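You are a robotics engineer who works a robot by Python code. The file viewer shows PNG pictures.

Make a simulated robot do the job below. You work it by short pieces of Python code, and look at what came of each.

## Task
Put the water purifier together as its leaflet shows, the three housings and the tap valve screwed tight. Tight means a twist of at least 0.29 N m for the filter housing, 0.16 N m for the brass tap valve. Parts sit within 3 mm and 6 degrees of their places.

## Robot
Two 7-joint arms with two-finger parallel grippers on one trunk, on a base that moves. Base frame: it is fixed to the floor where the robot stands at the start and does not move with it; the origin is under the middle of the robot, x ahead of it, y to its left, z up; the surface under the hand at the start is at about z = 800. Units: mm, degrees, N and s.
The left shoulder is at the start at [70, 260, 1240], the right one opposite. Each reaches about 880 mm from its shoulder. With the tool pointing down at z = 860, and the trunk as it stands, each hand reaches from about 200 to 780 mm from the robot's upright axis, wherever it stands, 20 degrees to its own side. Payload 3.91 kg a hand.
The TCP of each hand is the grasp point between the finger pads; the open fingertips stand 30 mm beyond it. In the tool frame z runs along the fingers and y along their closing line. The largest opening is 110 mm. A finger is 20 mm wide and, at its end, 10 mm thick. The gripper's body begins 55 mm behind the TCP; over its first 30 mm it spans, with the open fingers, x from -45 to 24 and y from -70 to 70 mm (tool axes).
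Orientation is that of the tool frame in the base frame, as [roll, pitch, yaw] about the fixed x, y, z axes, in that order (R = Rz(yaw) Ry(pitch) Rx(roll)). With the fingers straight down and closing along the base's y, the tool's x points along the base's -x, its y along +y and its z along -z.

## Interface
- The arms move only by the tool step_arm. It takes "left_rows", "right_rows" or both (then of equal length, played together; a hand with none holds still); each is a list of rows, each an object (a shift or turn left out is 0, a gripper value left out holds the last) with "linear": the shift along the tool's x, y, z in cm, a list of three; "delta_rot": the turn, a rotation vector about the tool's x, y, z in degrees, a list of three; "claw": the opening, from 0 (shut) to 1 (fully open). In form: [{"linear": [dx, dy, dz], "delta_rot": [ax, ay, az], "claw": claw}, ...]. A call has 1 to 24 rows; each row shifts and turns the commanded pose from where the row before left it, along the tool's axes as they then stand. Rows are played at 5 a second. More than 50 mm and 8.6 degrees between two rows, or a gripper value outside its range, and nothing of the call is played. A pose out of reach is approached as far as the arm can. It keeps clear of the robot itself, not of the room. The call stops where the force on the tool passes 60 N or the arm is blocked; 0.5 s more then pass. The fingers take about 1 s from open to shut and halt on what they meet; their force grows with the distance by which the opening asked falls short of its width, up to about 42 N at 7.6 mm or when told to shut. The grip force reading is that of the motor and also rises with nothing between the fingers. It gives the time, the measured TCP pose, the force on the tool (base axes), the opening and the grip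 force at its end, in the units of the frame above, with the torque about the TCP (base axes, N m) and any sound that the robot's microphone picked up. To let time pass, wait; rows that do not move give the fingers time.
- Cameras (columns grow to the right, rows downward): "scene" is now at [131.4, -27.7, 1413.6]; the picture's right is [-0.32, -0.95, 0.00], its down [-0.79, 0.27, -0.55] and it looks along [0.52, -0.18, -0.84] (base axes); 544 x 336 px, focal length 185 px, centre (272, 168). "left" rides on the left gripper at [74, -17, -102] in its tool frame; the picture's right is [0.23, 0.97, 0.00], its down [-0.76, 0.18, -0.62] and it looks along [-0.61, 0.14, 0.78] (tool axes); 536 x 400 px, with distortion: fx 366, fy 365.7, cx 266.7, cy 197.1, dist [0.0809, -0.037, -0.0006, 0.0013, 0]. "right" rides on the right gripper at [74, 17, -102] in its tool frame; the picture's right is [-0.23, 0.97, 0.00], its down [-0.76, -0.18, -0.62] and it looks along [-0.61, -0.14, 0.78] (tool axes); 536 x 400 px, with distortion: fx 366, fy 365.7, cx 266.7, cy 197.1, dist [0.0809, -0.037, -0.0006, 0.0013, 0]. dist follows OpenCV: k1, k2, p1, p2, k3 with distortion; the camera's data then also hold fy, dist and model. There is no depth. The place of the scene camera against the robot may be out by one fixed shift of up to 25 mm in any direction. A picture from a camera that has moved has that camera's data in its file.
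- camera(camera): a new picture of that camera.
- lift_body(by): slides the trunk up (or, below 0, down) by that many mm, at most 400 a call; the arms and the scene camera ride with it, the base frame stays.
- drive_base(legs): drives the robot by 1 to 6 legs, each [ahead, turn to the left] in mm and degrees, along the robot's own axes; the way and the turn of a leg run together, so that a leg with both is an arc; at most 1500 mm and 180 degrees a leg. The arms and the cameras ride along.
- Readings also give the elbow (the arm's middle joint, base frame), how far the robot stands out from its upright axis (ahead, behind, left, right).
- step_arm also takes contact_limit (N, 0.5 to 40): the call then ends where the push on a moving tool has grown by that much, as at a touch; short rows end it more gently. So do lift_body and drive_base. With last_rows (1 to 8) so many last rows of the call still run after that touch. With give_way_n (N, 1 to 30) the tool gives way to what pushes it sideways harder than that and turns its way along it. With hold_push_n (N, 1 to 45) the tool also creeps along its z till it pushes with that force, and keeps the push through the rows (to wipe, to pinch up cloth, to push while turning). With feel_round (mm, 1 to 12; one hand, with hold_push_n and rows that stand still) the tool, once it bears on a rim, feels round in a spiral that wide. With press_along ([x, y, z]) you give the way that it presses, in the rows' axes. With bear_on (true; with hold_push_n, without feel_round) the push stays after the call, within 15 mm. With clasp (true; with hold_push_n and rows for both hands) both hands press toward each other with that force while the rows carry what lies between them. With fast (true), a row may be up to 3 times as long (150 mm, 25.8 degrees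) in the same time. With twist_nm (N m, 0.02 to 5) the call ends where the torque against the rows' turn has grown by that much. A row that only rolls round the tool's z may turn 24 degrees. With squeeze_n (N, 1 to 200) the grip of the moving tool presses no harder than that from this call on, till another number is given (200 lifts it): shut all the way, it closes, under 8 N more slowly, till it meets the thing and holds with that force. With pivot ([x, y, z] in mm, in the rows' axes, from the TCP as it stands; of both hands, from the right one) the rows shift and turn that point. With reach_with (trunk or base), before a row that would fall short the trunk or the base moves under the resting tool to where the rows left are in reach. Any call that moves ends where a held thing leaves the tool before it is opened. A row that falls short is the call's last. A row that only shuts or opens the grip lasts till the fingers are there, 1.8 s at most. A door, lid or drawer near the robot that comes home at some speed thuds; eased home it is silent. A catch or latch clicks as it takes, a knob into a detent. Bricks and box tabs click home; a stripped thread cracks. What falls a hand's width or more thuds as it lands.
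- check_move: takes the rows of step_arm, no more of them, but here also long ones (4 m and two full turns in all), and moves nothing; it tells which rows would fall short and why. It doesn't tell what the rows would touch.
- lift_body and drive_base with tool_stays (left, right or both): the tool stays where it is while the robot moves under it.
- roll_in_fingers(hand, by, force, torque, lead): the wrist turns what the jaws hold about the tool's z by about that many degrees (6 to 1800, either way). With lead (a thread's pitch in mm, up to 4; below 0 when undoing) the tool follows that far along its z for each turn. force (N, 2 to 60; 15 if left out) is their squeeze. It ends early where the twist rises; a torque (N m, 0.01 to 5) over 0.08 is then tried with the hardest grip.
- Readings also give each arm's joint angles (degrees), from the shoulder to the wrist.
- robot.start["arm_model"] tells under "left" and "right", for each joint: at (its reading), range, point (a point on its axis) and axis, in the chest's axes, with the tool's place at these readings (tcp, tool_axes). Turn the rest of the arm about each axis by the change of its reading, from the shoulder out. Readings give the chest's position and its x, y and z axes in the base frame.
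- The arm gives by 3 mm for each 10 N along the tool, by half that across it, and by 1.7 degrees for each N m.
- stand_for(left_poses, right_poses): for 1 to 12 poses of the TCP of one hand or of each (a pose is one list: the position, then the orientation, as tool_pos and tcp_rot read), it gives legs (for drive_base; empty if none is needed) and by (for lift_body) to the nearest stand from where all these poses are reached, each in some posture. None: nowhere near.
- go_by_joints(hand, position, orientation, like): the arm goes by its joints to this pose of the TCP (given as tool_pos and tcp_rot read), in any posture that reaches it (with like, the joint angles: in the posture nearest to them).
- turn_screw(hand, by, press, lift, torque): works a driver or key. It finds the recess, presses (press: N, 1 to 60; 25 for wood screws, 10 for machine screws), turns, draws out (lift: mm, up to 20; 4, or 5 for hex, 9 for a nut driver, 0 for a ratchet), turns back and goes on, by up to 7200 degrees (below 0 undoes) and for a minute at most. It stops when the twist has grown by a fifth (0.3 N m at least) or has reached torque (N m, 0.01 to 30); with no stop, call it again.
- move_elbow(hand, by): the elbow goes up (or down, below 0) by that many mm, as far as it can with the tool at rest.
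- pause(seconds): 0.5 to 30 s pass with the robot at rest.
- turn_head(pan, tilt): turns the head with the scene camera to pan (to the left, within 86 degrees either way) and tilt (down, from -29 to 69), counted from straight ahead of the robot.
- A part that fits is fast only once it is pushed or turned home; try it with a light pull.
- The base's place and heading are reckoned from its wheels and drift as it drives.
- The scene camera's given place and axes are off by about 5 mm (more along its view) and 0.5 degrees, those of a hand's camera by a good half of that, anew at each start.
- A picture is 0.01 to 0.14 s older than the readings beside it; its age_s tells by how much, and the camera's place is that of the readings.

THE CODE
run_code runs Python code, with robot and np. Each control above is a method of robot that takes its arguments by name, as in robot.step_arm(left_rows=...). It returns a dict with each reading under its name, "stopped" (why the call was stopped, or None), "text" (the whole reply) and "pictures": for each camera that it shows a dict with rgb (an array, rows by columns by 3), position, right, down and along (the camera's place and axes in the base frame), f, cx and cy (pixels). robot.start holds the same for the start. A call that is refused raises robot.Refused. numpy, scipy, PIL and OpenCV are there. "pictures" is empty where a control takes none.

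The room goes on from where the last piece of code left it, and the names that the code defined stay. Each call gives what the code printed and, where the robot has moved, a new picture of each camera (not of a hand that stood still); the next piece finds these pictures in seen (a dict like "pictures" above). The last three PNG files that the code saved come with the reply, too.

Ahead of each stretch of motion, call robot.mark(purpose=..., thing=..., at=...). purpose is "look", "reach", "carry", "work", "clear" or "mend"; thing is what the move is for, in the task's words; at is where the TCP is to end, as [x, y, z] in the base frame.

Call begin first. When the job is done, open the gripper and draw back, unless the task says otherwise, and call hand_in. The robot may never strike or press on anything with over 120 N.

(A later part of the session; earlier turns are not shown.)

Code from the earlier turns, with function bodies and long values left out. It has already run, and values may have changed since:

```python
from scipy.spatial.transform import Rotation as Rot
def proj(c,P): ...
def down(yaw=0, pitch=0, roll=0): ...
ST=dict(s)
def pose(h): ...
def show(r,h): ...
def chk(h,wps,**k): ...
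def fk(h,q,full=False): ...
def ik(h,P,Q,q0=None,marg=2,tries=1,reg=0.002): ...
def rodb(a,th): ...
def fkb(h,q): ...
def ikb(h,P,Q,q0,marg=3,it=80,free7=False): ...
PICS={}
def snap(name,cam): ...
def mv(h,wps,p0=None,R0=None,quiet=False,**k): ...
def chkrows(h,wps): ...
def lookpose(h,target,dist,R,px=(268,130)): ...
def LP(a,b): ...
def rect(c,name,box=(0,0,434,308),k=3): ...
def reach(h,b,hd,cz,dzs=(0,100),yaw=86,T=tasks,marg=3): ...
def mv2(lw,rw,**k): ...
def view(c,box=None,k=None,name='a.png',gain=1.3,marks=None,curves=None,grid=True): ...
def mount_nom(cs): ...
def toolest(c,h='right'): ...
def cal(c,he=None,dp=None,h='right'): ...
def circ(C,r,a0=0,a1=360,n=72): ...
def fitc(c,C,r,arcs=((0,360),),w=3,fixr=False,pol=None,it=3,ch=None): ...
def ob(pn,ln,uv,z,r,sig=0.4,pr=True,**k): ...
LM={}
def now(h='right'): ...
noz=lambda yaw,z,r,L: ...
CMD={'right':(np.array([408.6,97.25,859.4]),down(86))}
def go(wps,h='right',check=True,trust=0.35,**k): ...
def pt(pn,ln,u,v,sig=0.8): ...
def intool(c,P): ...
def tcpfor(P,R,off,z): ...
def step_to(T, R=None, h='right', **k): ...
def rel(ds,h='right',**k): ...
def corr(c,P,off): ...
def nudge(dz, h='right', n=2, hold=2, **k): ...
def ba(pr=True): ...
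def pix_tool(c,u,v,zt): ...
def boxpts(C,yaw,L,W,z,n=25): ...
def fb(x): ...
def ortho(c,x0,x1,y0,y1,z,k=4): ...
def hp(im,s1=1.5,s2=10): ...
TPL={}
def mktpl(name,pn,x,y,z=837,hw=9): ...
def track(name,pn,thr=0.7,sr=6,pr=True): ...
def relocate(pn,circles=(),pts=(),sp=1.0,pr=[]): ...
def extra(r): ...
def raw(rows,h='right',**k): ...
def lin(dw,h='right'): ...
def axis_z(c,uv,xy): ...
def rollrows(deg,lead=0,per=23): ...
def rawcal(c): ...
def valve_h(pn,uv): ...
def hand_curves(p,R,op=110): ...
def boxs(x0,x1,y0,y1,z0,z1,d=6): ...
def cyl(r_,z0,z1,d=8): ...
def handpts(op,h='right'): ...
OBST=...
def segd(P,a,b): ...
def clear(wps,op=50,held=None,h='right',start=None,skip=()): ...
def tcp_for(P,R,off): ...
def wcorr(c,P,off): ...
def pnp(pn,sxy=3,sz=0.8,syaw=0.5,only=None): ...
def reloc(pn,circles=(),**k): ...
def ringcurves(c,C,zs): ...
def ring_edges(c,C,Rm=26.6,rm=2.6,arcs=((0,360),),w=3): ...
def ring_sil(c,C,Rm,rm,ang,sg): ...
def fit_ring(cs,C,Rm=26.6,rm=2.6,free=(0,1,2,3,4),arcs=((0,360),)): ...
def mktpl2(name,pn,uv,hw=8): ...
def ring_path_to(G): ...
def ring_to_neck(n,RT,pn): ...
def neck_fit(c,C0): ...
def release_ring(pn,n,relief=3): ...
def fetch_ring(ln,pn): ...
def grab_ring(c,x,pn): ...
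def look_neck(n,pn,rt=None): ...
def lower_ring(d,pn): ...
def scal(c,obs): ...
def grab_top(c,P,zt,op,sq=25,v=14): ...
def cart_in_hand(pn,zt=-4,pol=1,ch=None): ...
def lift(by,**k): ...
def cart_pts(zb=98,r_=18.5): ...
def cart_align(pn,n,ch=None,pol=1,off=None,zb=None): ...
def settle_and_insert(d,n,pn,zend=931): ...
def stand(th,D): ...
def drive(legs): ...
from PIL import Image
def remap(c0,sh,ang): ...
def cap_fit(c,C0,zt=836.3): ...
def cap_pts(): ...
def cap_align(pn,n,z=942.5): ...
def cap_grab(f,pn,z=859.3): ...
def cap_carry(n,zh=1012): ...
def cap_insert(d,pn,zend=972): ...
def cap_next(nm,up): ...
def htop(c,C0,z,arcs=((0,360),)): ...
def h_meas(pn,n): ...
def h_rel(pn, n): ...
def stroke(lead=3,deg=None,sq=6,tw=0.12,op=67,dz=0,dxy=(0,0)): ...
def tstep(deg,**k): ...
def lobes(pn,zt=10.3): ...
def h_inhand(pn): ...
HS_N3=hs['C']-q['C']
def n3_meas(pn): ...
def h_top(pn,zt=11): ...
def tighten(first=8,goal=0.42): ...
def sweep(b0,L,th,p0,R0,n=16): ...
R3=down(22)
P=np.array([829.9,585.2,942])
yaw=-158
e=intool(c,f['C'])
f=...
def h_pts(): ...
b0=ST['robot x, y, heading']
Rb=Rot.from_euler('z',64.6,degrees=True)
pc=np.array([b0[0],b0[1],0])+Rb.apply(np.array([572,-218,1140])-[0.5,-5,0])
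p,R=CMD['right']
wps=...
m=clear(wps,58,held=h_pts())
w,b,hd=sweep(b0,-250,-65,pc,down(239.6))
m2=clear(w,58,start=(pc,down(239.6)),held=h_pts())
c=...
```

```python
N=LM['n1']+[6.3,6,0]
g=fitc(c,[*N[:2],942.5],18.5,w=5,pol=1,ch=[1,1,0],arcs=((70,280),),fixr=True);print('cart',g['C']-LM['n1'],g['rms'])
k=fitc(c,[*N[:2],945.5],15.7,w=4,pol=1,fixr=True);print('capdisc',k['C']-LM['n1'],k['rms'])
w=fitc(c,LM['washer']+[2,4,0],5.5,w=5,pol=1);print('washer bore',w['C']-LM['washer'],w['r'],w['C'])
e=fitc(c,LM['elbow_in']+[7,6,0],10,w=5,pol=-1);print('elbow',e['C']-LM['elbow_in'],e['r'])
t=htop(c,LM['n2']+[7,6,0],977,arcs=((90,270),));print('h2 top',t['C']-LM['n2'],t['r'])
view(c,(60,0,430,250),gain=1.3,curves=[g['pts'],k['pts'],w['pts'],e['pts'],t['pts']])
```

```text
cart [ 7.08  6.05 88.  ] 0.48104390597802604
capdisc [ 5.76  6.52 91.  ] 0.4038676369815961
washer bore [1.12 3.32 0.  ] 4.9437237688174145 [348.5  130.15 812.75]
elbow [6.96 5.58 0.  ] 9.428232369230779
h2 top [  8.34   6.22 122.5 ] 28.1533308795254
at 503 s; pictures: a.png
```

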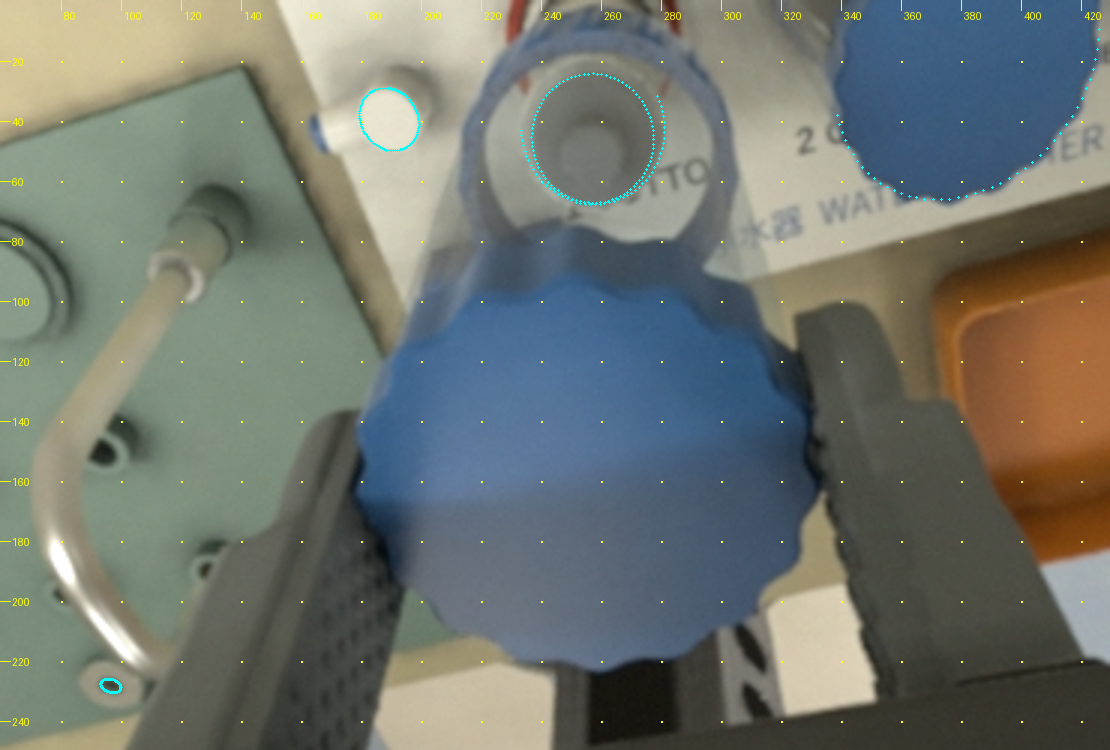

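```python
offs=[]
for pn in('c3','c4','c5'):
    cc=cal(PICS[pn]);a=-5
    q=fitc(cc,[555.5,-224.6,854.5],20.75,w=4,pol=1,arcs=((a-75,a+75),),fixr=True,ch=[0,.5,.5]);e=fitc(cc,LM['elbow_in'],9.4,w=5,pol=-1,arcs=((-150,20),(140,210)))
    print(pn,q['C'],q['n'],e['C'],e['r'],e['C']-q['C']);offs.append(e['C']-q['C'])
remap([485,-270],[7,5.5],0.8)
EL_N1=Rot.from_euler('z',0.8,degrees=True).apply(np.mean(offs,0))
HB=np.array([0.75,-0.1,142.0]);R175=down(175.8)
N=LM['n1'];P=np.r_[(N-R175.apply(HB))[:2],1004];print(N)
wps=[dict(p=[P[0],P[1],1118],R=R175,n=2),dict(p=[P[0],P[1],1090],v=14),dict(p=[P[0],P[1],1024],v=22),dict(p=P,v=10),dict(n=2)]
robot.mark(purpose='carry',thing='filter housing',at=list(P))
r=go(wps)
def n1_meas(pn):
    c=cal(snap(pn,'right'));p,R=c['T']
    e=fitc(c,LM['n1']+EL_N1,9.4,w=5,pol=-1,arcs=((-150,20),(140,210)));Nn=e['C']-EL_N1
    g2=fitc(c,p+R.apply(HB),28.8,w=3,pol=-1,ch=[-1,0,1],arcs=((-80,65),),fixr=True)
    for t in TPL: track(t,pn,thr=0.8)
    print('tool',p,'elbow',e['C'],e['r'],'neck',Nn,'ring',intool(c,g2['C']),'d',Nn-(p+R.apply(HB)))
    view(c,(70,0,450,160),gain=1.3,curves=[e['pts'],g2['pts']]);return c,Nn-(p+R.apply(HB))
c,d=n1_meas('h3f')
```

```text
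c3 [ 556.21 -224.67  854.5 ] 37 [ 562.15 -155.53  865.24] 9.521585584585095 [ 5.94 69.14 10.74]
c4 [ 555.19 -224.68  854.5 ] 38 [ 561.36 -155.28  865.24] 9.763622461238704 [ 6.17 69.4  10.74]
c5 [ 554.81 -224.66  854.5 ] 38 [ 560.88 -155.19  865.24] 9.737321966062119 [ 6.07 69.47 10.74]
[ 563.56 -218.38  854.5 ]
t 505.0 stop: None | right pos [564.5, -218.7, 1003.5] rot [180.0, 0.0, -4.6] F [-0.5, -0.2, -0.6] M [-0.01, -0.02, 0.01] open 56.7 gf 20.3 J [90.7, 51.9, -121.7, 104.6, -59.5, -7.1, -15.1]
   err [ 0.74 -1.52 -0.48] [-0.07  0.05 -0.37]
h3f u_2C shift [-0.28 -0.12  0.  ] ncc 0.98
tool [ 563.55 -219.94 1003.52] elbow [ 568.16 -149.09  865.24] 9.551410157011246 neck [ 563.07 -218.51  854.5 ] ring [  1.3   -0.78 142.  ] d [-1.1   1.57 -7.02]
at 505 s; pictures: scene, right, a.png
```

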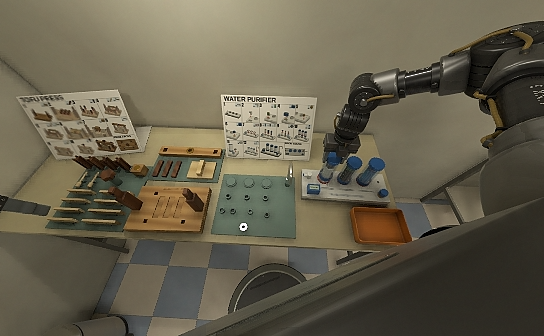

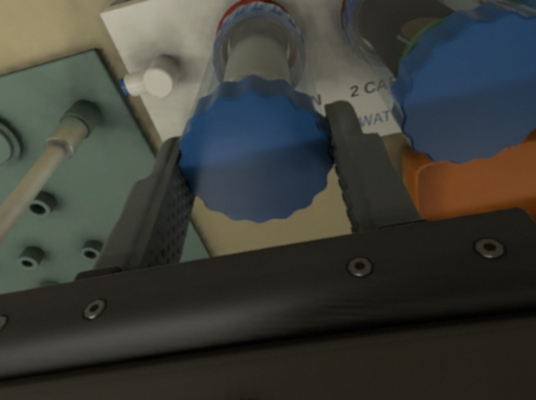

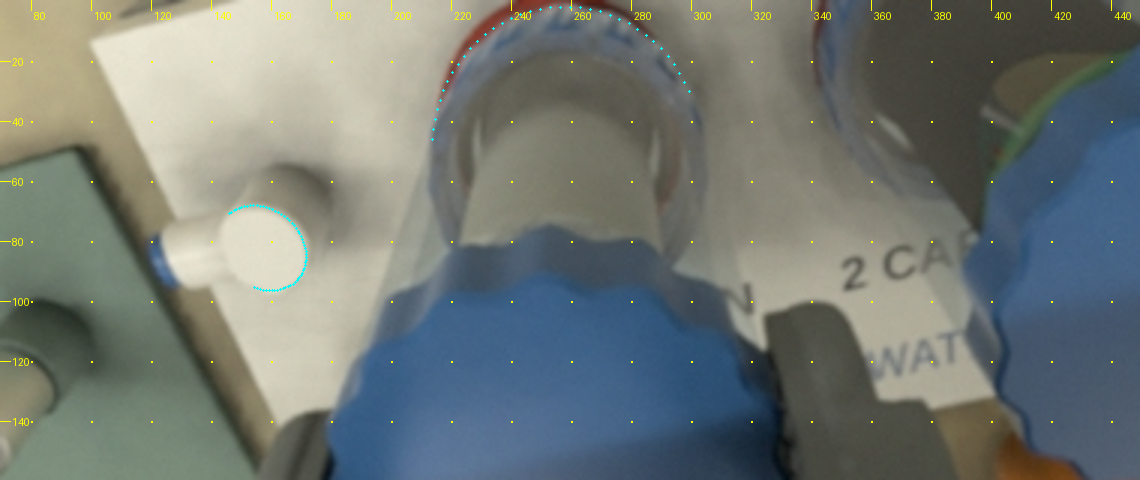

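```python
HB=np.array([0.9,-0.5,142.0])
robot.mark(purpose='work',thing='filter housing',at=[562.5,-219,995])
r=rel([dict(d=[-0.8,0.6,-0.5],n=1),dict(n=2)],trust=0)
c,d=n1_meas('h3g');d=d-[-0.3,0.4,0]
if np.linalg.norm(d[:2])<1.2:
    r=rel([dict(d=[d[0]*.7,d[1]*.7,-1],n=1),dict(d=[0,0,-13],v=1.6)],contact_limit=5,trust=0)
    c,d=n1_meas('h3h')
```

```text
t 505.7 stop: None | right pos [561.7, -219.0, 1003.8] rot [180.0, 0.0, -4.6] F [-0.1, 0.1, -0.6] M [-0.02, -0.01, 0.04] open 56.7 gf 20.1 J [90.6, 51.9, -121.7, 105.0, -59.5, -7.3, -14.7]
   err [-1.56 -1.04  0.63] [-0.02  0.02 -0.21]
h3g u_2C shift [-1.45 -0.77  0.  ] ncc 0.97
h3g u_WA shift [-1.42 -0.9   0.  ] ncc 0.88
tool [ 560.7  -219.39 1003.97] elbow [ 566.88 -149.38  865.24] 9.486983641600288 neck [ 561.79 -218.8   854.5 ] ring [  1.41  -0.01 142.  ] d [ 0.24  0.27 -7.46]
t 507.7 stop: stopped in row 8 (right hand): the force on the tool changed by as much as was asked; the commanded pose now lies on the row's line, as far along as the tool got | right pos [562.1, -218.9, 996.0] rot [180.0, 0.1, -4.6] F [0.0, -0.2, 0.4] M [-0.05, 0.04, 0.02] open 56.7 gf 20.5 J [89.5, 51.5, -121.7, 104.0, -58.8, -7.6, -15.3]
    ["stopped in row 8 (right hand): the force on the tool changed by as much as was asked; the commanded pose now lies on the row's line, as far along as the tool got"]
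h3h u_2C shift [-0.2 -0.6  0. ] ncc 0.97
h3h u_WA shift [-0.09 -0.69  0.  ] ncc 0.80
tool [ 562.   -219.29  995.63] elbow [ 568.25 -149.62  865.24] 9.580151153846725 neck [ 563.16 -219.04  854.5 ] ring [  1.69  -0.39 142.  ] d [ 0.35 -0.17  0.87]
at 508 s; pictures: scene, right, a.png
```

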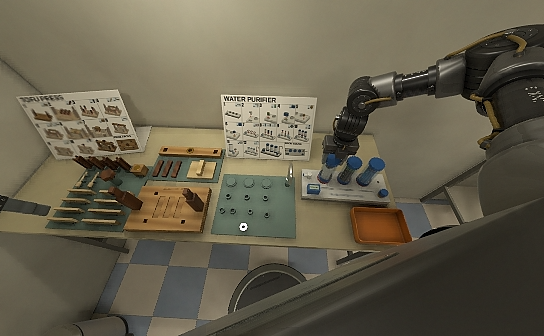

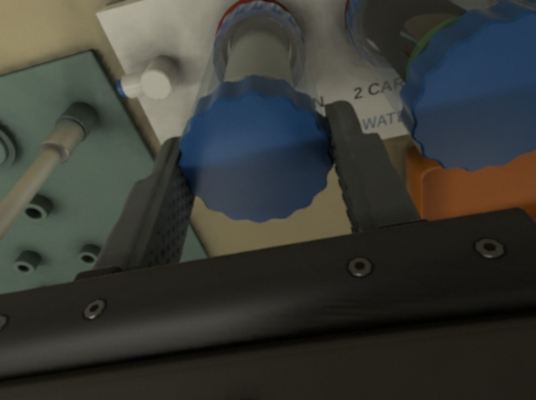

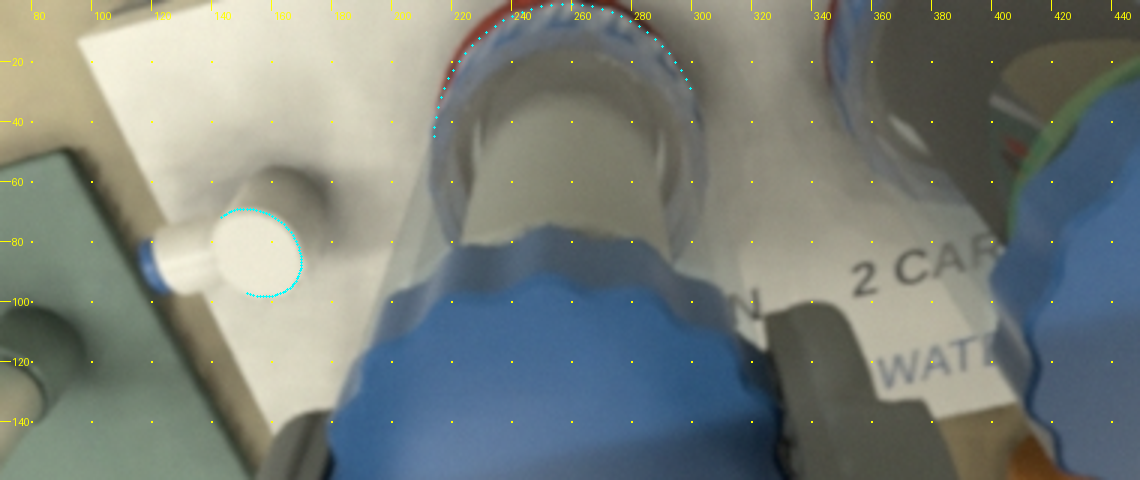

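```python
robot.mark(purpose='work',thing='filter housing',at=[563,-219,987])
try:
    r=raw(rollrows(176,0),hold_push_n=4,twist_nm=0.12,pivot=[1.0,-0.3,0])
except robot.Refused as e:
    print(e);r=raw(rollrows(176,0),hold_push_n=4,twist_nm=0.12)
c=h_top('h3i');view(c,gain=1.4)
```

```text
t 509.9 stop: None | right pos [566.7, -217.7, 994.1] rot [180.0, 0.1, 179.5] F [6.2, -1.7, 1.5] M [0.02, 0.09, 0.1] open 56.7 gf 20.3 J [74.5, 54.5, -96.8, 101.6, -72.5, -12.8, 155.9]
    ["right joints allow a turn about the tool's z of: [20.0, -330.0]"]
top [ 0.64 -0.2  11.  ] 27.89 tool [ 567.21 -217.94  994.31]
at 510 s; pictures: scene, right, a.png
```

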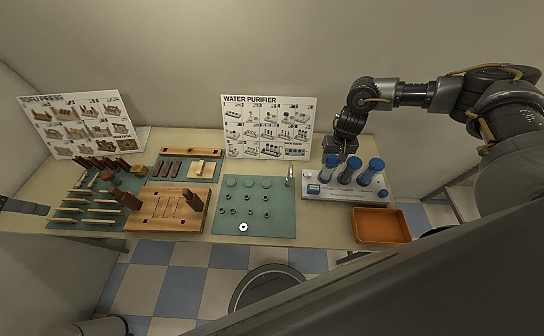

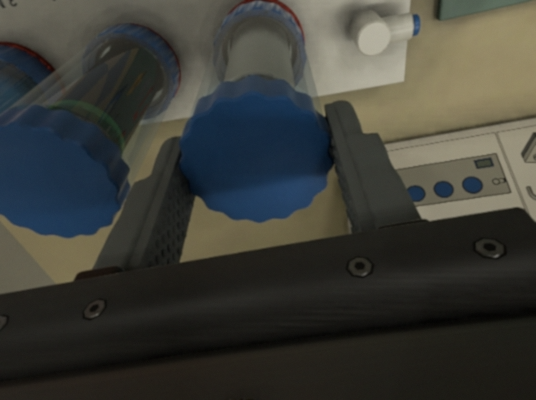

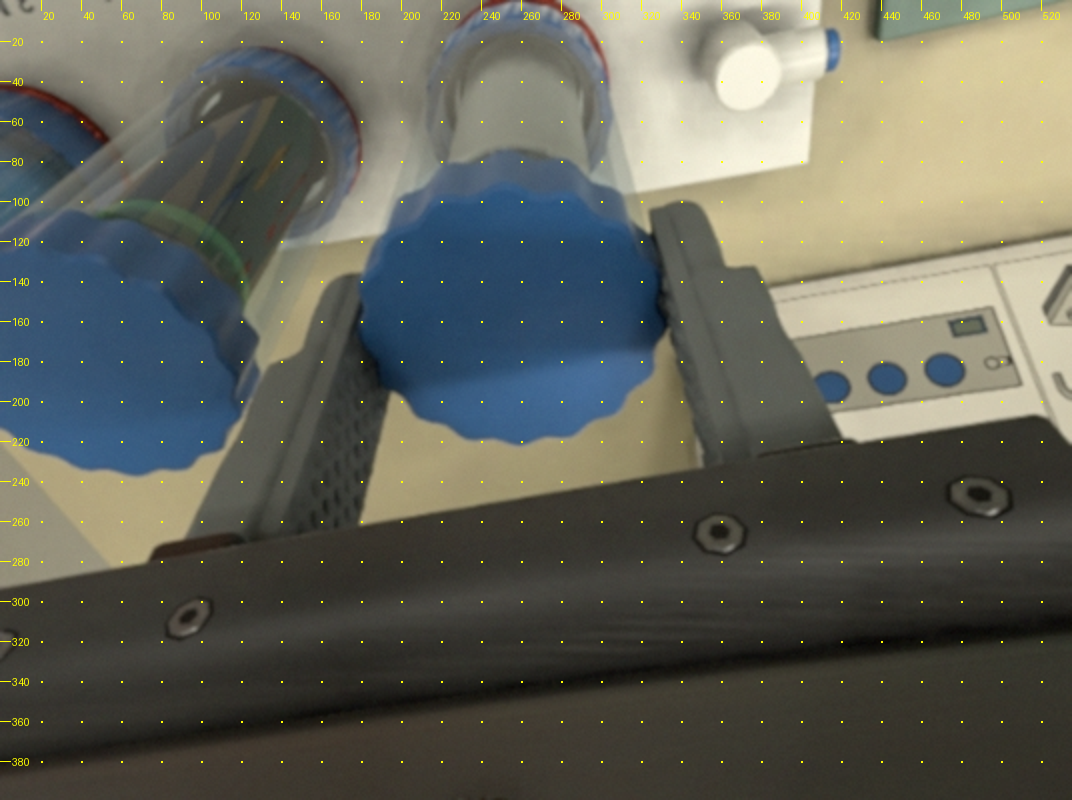

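```python
r=stroke(lead=2.9,dz=0.3,dxy=(1.5,0.2));c=h_top('h3j')
if not r['stopped']:
    r=stroke(lead=2.9,dz=0.2);c=h_top('h3k')
view(c,gain=1.4)
```

```text
t 516.3 stop: None | right pos [564.5, -218.3, 994.8] rot [-179.9, 0.1, 138.7] F [-2.2, -2.8, 0.2] M [0.04, 0.0, 0.0] open 57.3 gf 5.0 J [91.6, 50.3, -125.5, 103.6, -56.5, -6.6, -157.9]
    ["right joints allow a turn about the tool's z of: [330.0, -20.0]"]
t 519.6 stop: None | right pos [564.8, -218.3, 991.6] rot [-179.9, 0.0, 177.8] F [-0.4, -2.6, 0.4] M [-0.21, 0.02, 0.03] open 57.8 gf 5.8 J [70.8, 54.4, -91.6, 101.0, -75.0, -14.2, 156.8]
    ["right joints allow a turn about the tool's z of: [10.0, -340.0]"]
top [-1.18 -0.57 11.  ] 28.51 tool [ 564.81 -218.18  991.5 ]
t 524.5 stop: None | right pos [565.8, -218.8, 991.0] rot [-180.0, 0.2, 137.2] F [-1.2, -1.1, -0.1] M [0.0, -0.05, -0.01] open 57.4 gf 7.7 J [90.8, 50.5, -124.8, 103.4, -56.5, -7.1, -156.9]
    ["right joints allow a turn about the tool's z of: [330.0, -20.0]"]
t 527.7 stop: None | right pos [564.9, -218.1, 989.5] rot [-179.9, 0.1, 177.5] F [-0.9, -2.9, 0.0] M [0.09, 0.07, 0.03] open 57.4 gf 8.0 J [70.9, 54.3, -92.4, 100.6, -74.3, -14.3, 157.0]
    ["right joints allow a turn about the tool's z of: [10.0, -340.0]"]
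top [-1.72 -1.16 11.  ] 28.51 tool [ 565.82 -217.93  989.46]
at 528 s; pictures: scene, right, a.png
```

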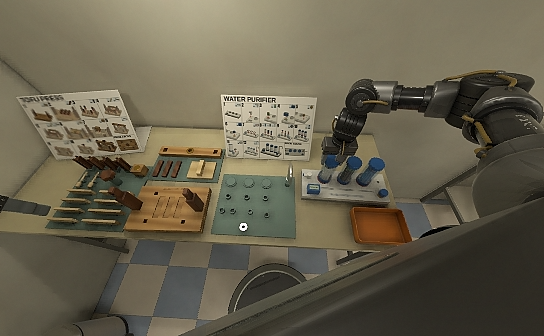

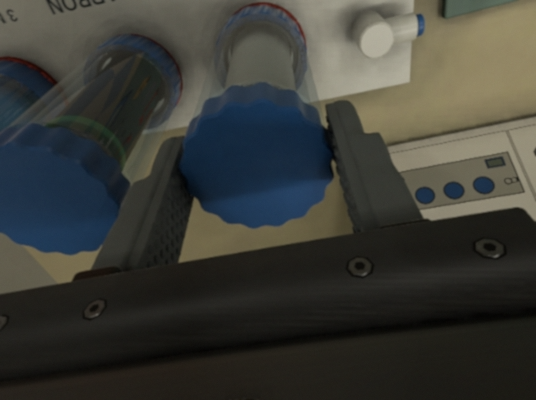

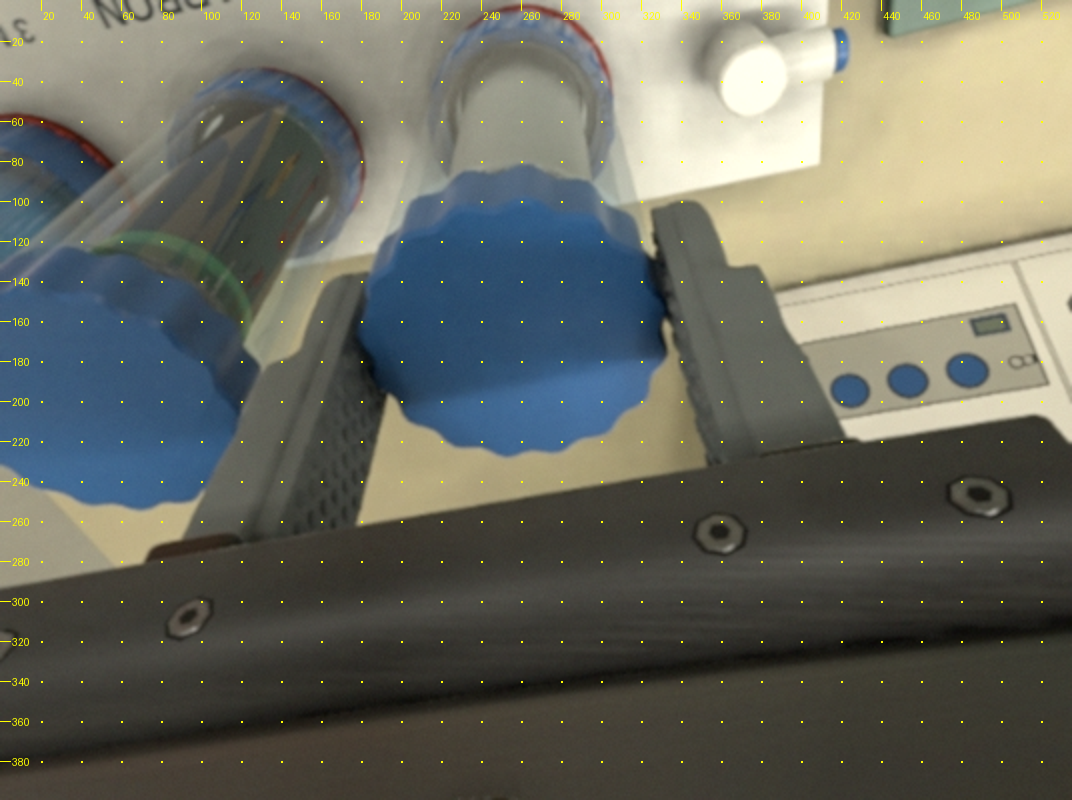

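```python
r=stroke(lead=2.9,dz=0.5,dxy=(-0.2,-0.4));c=h_top('h3l')
if r['stopped'] and 'torque' in r['stopped'] and ST['right_joint angles'][6]<145:
    r=tighten(first=8);c=h_top('h3m')
    for pn in('h3l','h3m'):
        for t in TPL: track(t,pn,thr=0.75,sr=7)
view(c,gain=1.4)
```

```text
t 532.7 stop: None | right pos [566.3, -217.9, 989.5] rot [-180.0, 0.0, 137.9] F [-0.9, -2.6, 0.9] M [0.07, 0.03, 0.01] open 56.9 gf 9.5 J [89.7, 50.5, -123.9, 102.8, -56.6, -7.4, -158.0]
    ["right joints allow a turn about the tool's z of: [330.0, -20.0]"]
t 535.9 stop: stopped in row 14 (right hand): the torque grew by the amount asked; the commanded pose is now the measured one | right pos [566.8, -218.0, 988.1] rot [179.8, 0.2, -138.0] F [1.4, 2.1, -0.2] M [0.01, -0.04, -0.05] open 57.1 gf 1.4 J [73.2, 54.3, -96.2, 100.7, -71.9, -13.2, 112.6]
    ["right joints allow a turn about the tool's z of: [60.0, -290.0]", 'stopped in row 14 (right hand): the torque grew by the amount asked; the commanded pose is now the measured one']
top [ 1.17 -0.51 11.  ] 28.01 tool [ 566.73 -217.78  987.93]
t 537.4 None yaw -144.7 F [-0.23, 0.04, 0.24] M [-0.01, -0.01, 0.75] gf 21.7 None
top [-0.23 -0.76 11.  ] 28.28 tool [ 565.47 -217.94  988.04]
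at 537 s; pictures: scene, right, a.png
```

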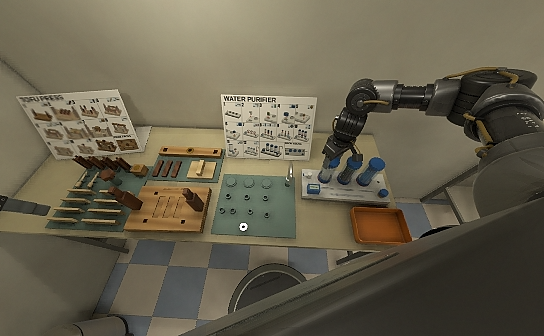

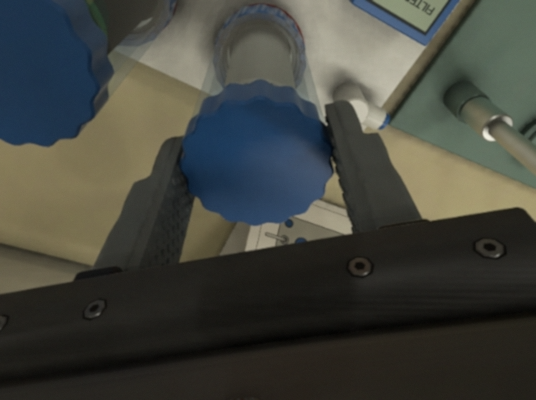

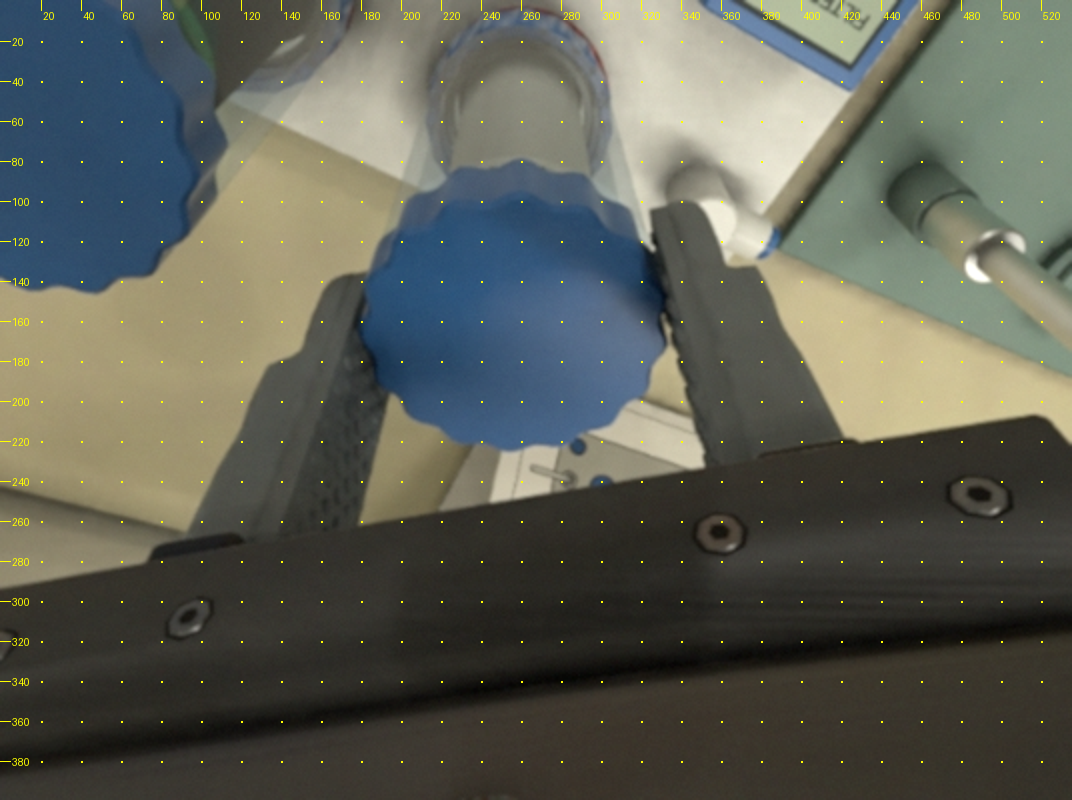

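```python
DONE_H=['n1','n2','n3']
x,y=LM['n1'][:2]+[2,0];OBST['white']=[((x,y,840),(x,y,960),30)]+[((x+a,y+b,965),(x+a,y+b,967),10) for a,b in[(0,0),(19,0),(-19,0),(0,19),(0,-19),(14,14),(-14,14),(14,-14),(-14,-14)]]
W0=np.array([345.74,123.54,812.75]);res=[]
for n,pc in PICS.items():
    if 'tool' not in pc or pc['rgb'].shape[1]!=536 or n in('k0','h3e'): continue
    try: cc=cal(pc)
    except Exception as e: continue
    if np.linalg.norm(cc['position']-np.array(pc['position']))>15: continue
    v=W0-cc['position']
    if v@cc['along']<50: continue
    uv=proj(cc,W0)[0]
    if 10<uv[0]<526 and 10<uv[1]<230: res.append((round(np.linalg.norm(v)),n,uv.round().tolist(),round(np.degrees(np.arcsin(-v[2]/np.linalg.norm(v))))))
res.sort();print(res[:14])
ims=[]
for d_,n,uv,el in res[:8]:
    im=Image.fromarray(np.clip(PICS[n]['rgb']*1.5,0,255).astype(np.uint8)).crop((int(uv[0]-40),int(uv[1]-40),int(uv[0]+40),int(uv[1]+40))).resize((320,320),Image.BICUBIC);ims.append(im)
M=Image.new('RGB',(1280,640))
for i,im in enumerate(ims): M.paste(im,(320*(i%4),320*(i//4)))
M.save('a.png')
view(cal(PICS['h3m']),(420,60,536,180),name='b.png',gain=1.4)
view(cal(PICS['k0']),(40,10,150,220),name='c.png',gain=1.4)
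```

```text
[(183, 'G1', [406.0, 134.0], 55), (214, 'M3', [384.0, 93.0], 62), (240, 'M7', [385.0, 212.0], 46), (277, 'M2', [383.0, 73.0], 64), (301, 'M6', [331.0, 211.0], 49), (447, 'M1', [420.0, 169.0], 50)]
at 537 s; pictures: a.png, b.png, c.png
```

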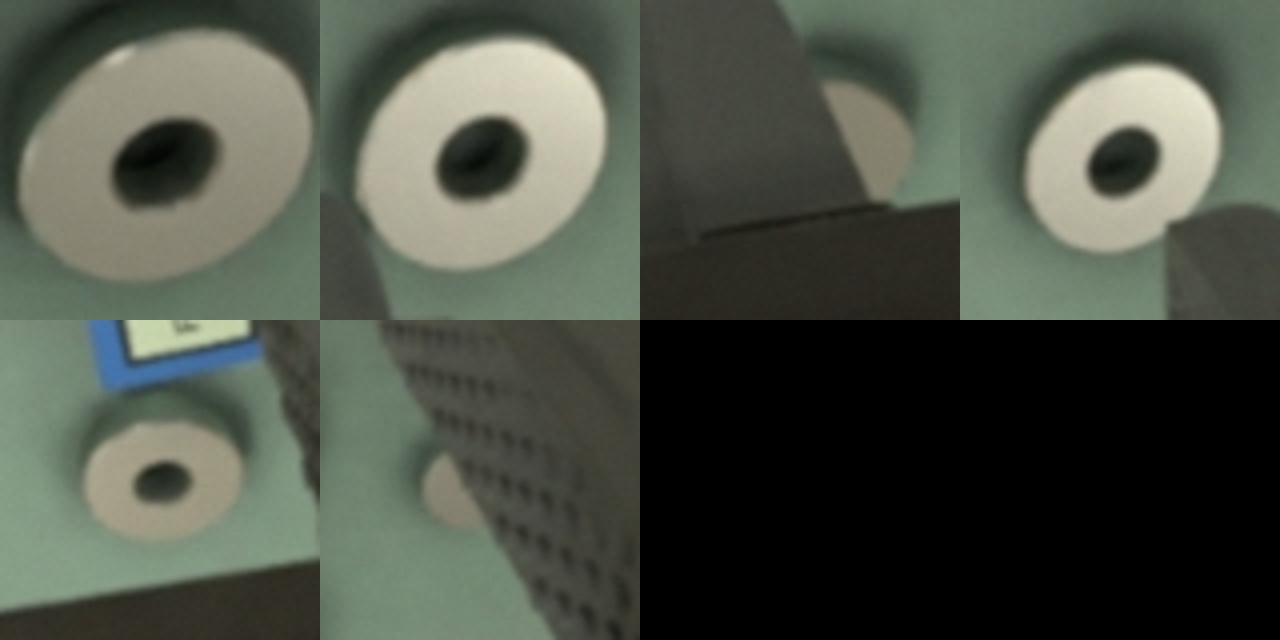

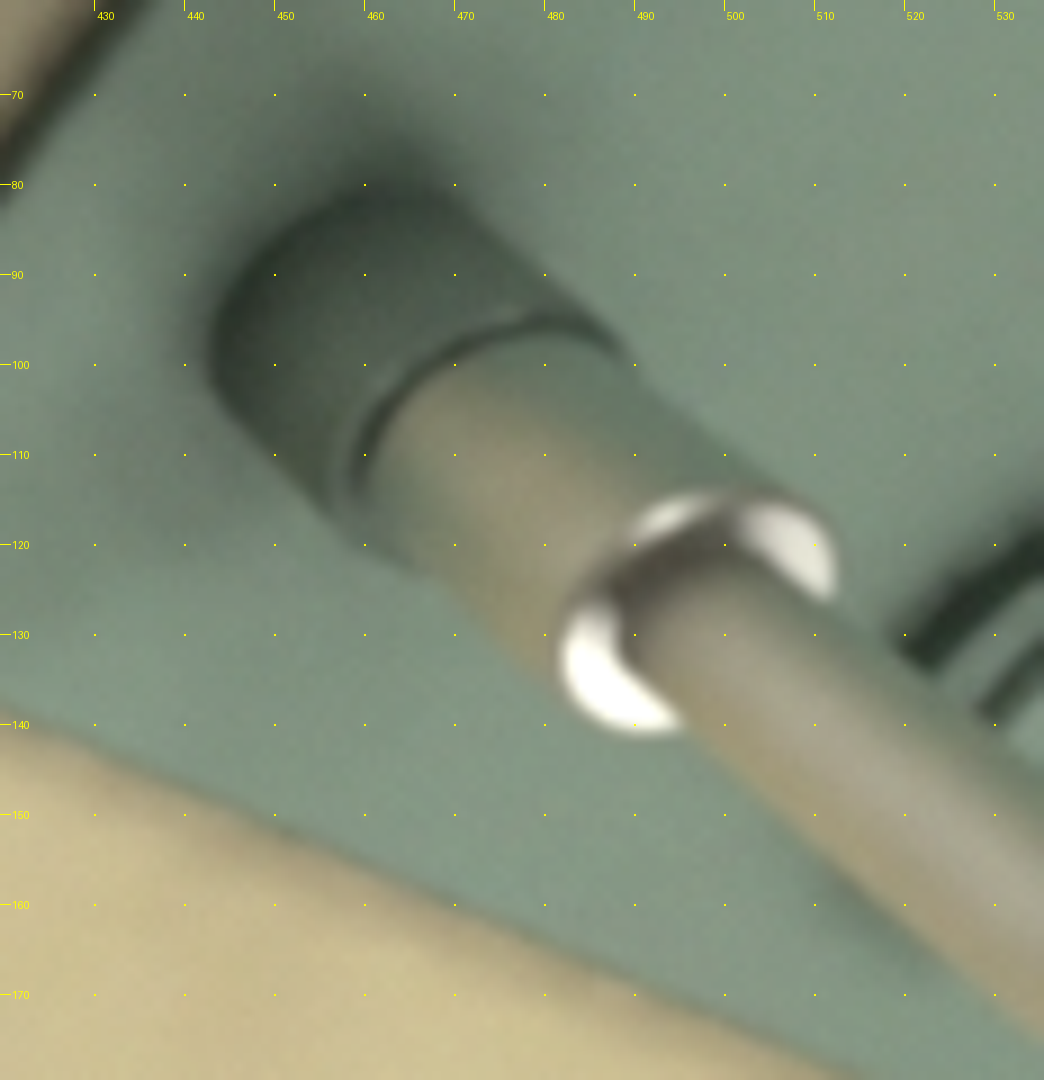

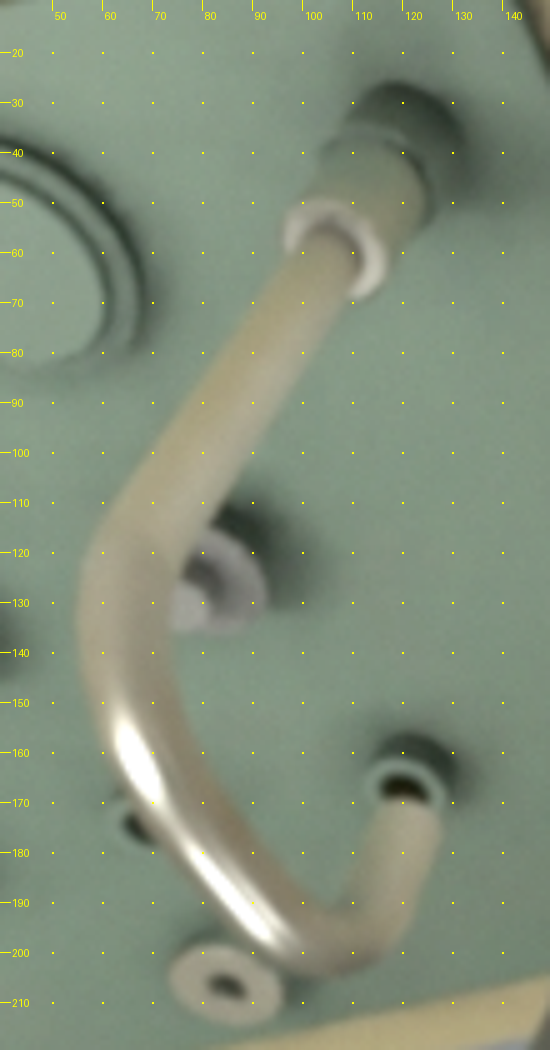

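```python
print(LM['hole_s'],LM['n3'],LM['hole_v'],LM['washer'])
for k,n in (('white','n1'),('black','n2'),('blue','n3')):
    x,y=LM[n][:2]+[1.5,0];OBST[k]=[((x,y,840),(x,y,950),29.5)]+[((x+a,y+b,950),(x+a,y+b,972),5.5) for a,b in[(24*np.cos(t),24*np.sin(t)) for t in np.radians(np.arange(0,360,15))]]+[((x,y,950),(x,y,962),15)]
x,y=LM['hole_v'][:2];OBST['knob']=[((x,y,840),(x,y,860),17)]
H=np.r_[LM['n3'][:2]+Rot.from_euler('z',0.8,degrees=True).apply(HS_N3)[:2],837];print(H)
for pit in(12,15,18):
    RW=down(85.8,pit);WO=np.array([3.5,0,(30.4-3.5*np.sin(np.radians(pit)))/np.cos(np.radians(pit))])
    P=tcp_for(H+[0,0,4.1],RW,WO);print(pit,P)
    clear([dict(p=P)],44,start=(P+[0,-10,120],RW))
RW=down(85.8,15);WO=np.array([3.5,0,30.5])
Pw=tcp_for([348.5,130.2,808.6],RW,WO);print(Pw)
CMD['right']=now();p,R=CMD['right'];CMD['right']=(p,R*Rot.from_euler('z',1.25,degrees=True))
wps=[dict(n=1,c=74),dict(p=p+[0,0,42],v=21),dict(p=[470,-170,1040],R=down(60,5),c=50),dict(p=[385,-60,1010],R=down(80,12)),dict(p=[350,80,940],R=RW),dict(p=Pw+[0,-2,55]),dict(p=Pw+[0,0,32],v=16),dict(n=2)]
clear(wps,60);chkrows('right',wps+[dict(p=Pw,n=1)])
```

```text
[ 547.14 -459.34  837.7 ] [ 551.44 -389.79  854.5 ] [ 482.69 -449.97  837.  ] [348.85 130.37 812.75]
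[ 546.9  -458.54  837.  ]
12 [ 546.69 -461.42  871.5 ]
clear {'blue': (10, [547.0, -461.0, 872.0]), 'knob': (10, [547.0, -461.0, 872.0])}
15 [ 546.57 -463.06  871.5 ]
clear {'blue': (15, [547.0, -463.0, 872.0]), 'knob': (10, [547.0, -463.0, 872.0])}
18 [ 546.44 -464.73  871.5 ]
clear {'blue': (20, [546.0, -465.0, 872.0]), 'knob': (10, [546.0, -465.0, 872.0])}
[348.17 125.7  838.97]
clear {'spout': (36, [397.0, -76.0, 1014.0]), 'white': (0, [565.0, -218.0, 988.0]), 'black': (19, [565.0, -218.0, 988.0])}
23 every row is in reach
at 537 s; pictures: scene
```

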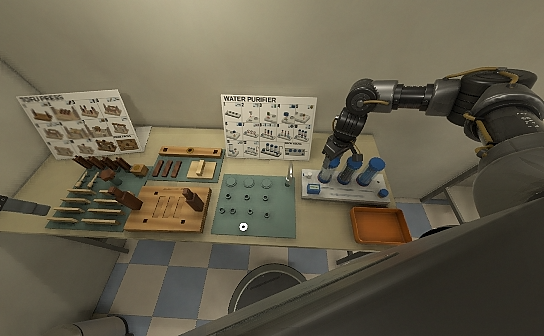

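```python
robot.mark(purpose='clear',thing='filter housing',at=[p[0],p[1],1030])
r=go(wps[:2],trust=0.5)
robot.mark(purpose='reach',thing='chrome washer',at=list(Pw+[0,0,32]))
r=go(wps[2:])
c=cal(snap('w1','right'))
wb=fitc(c,[348.5,130.2,812.6],5.5,w=7,pol=1);wo=fitc(c,wb['C'],15.8,w=4,pol=-1,ch=[1,-.5,0]);print(wb['C'],wb['r'],wo['C'],wo['r'],intool(c,wo['C']))
view(c,(150,20,380,220),curves=[wb['pts'],wo['pts']],gain=1.4)
```

```text
t 539.0 stop: None | right pos [566.2, -219.5, 1030.5] rot [179.8, 0.1, -146.1] F [0.8, 0.0, 0.5] M [0.0, 0.01, -0.02] open 74.0 gf 0.0 J [83.4, 55.4, -103.0, 105.8, -73.1, -8.4, 125.4]
   err [ 0.88 -0.7   0.63] [ 0.02 -0.13 -0.24]
t 542.7 stop: None | right pos [347.6, 126.3, 870.2] rot [179.8, 14.9, -94.3] F [0.2, -0.6, -0.9] M [-0.04, 0.03, 0.01] open 50.0 gf 0.0 J [58.6, 7.9, -107.4, 94.6, -53.0, -36.5, 99.8]
   err [ 0.37  0.27 -1.08] [-0.1   0.2   0.04]
[352.18 133.4  812.6 ] 5.777775659205174 [352.01 133.06 812.6 ] 16.14511878633502 [ 7.64 -3.13 57.24]
at 543 s; pictures: scene, right, a.png
```

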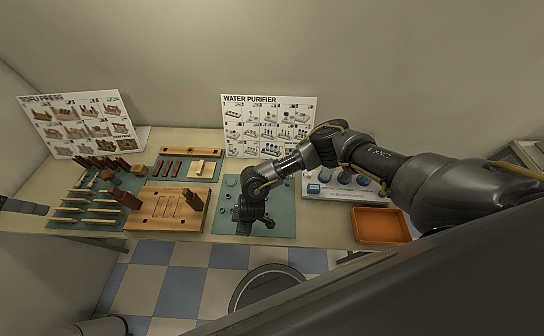

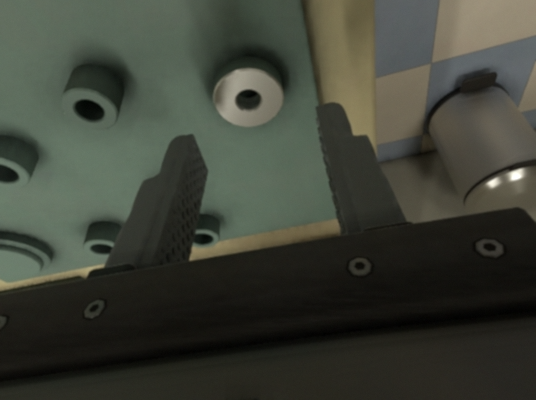

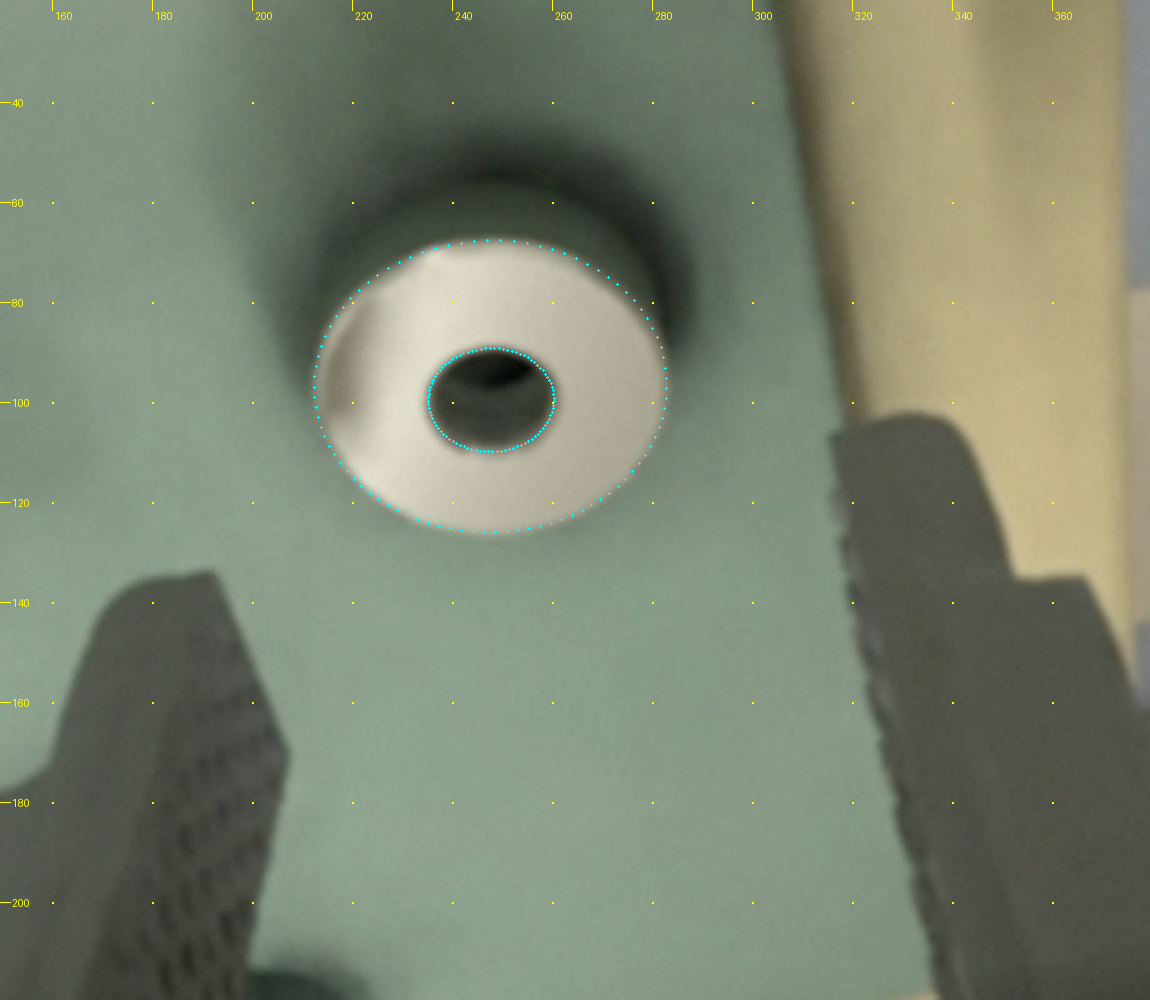

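```python
for zt in(812.6,814.5):
    wo=fitc(c,[352,133,zt],16,w=4,pol=-1,ch=[1,-.5,0]);wb=fitc(c,wo['C'],5.7,w=3,pol=1)
    u=(c['position']-wo['C'])*[1,1,0];u/=np.linalg.norm(u)
    print(zt,wo['C'],wo['r'],wb['r'],'foot z',axis_z(c,(247.5,55.3),(wo['C']+u*wo['r'])[:2]),'bore foot',axis_z(c,(247.5,97),(wo['C']-u*wb['r'])[:2]))
for pn in('G1','M3'):
    cc=cal(PICS[pn]);w_=fitc(cc,W0,16,w=5,pol=-1,ch=[1,-.5,0]);print(pn,w_['C'],w_['r'])
```

```text
812.6 [352.01 133.05 812.6 ] 16.146069064093954 5.827609797929119 foot z (np.float64(803.5736471678235), np.float64(0.9105679586391909)) bore foot (np.float64(803.479262507315), np.float64(0.14143694891566186))
814.5 [351.59 131.63 814.5 ] 15.922727936032606 5.737430666008203 foot z (np.float64(805.5943860703921), np.float64(0.9021912951022433)) bore foot (np.float64(805.5175581570837), np.float64(0.13440964705253947))
G1 [345.69 123.51 812.75] 15.916377305407662
M3 [345.85 123.55 812.75] 15.807862270084483
at 543 s; pictures: none, as the robot has not moved
```

```python
P=tcp_for([351.7,132.2,809],RW,WO);print(P,CMD['right'][0])
robot.mark(purpose='reach',thing='chrome washer',at=list(P))
r=go([dict(p=P+[0,0,16],n=1,c=44),dict(p=P+[0,0,5],v=11)],trust=0)
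r=go([dict(p=P,v=3),dict(n=1)],contact_limit=4,trust=0.35)
c=cal(snap('w2','right'));wo=fitc(c,[351.7,132.2,813.5],16,w=5,pol=-1,ch=[1,-.5,0],arcs=((-150,-40),(40,140)));print(intool(c,wo['C']-[0,0,4.5]),wo['r'],c['T'][0])
view(c,(180,70,340,210),curves=[wo['pts']],gain=1.4)
```

```text
[351.37 127.7  839.37] [348.3  125.79 870.59]
t 543.8 stop: None | right pos [352.0, 126.7, 843.2] rot [179.8, 14.9, -94.3] F [-0.4, 0.9, -0.4] M [0.01, 0.04, 0.02] open 43.9 gf 0.1 J [56.2, 7.5, -108.4, 89.4, -48.5, -35.6, 94.3]
   err [ 0.64 -0.42 -1.02] [-0.07  0.08  0.04]
t 545.0 stop: stopped in row 3 (right hand): the force on the tool changed by as much as was asked; the commanded pose now lies on the row's line, as far along as the tool got | right pos [352.5, 127.4, 840.1] rot [179.9, 14.9, -94.3] F [0.5, 0.2, 0.1] M [-0.01, -0.01, 0.01] open 43.9 gf 0.2 J [55.9, 7.4, -108.5, 88.6, -47.9, -35.5, 93.6]
    ["stopped in row 3 (right hand): the force on the tool changed by as much as was asked; the commanded pose now lies on the row's line, as far along as the tool got"]
[ 3.5   0.84 31.41] 16.219543661051006 [352.5  127.66 840.26]
at 545 s; pictures: scene, right, a.png
```

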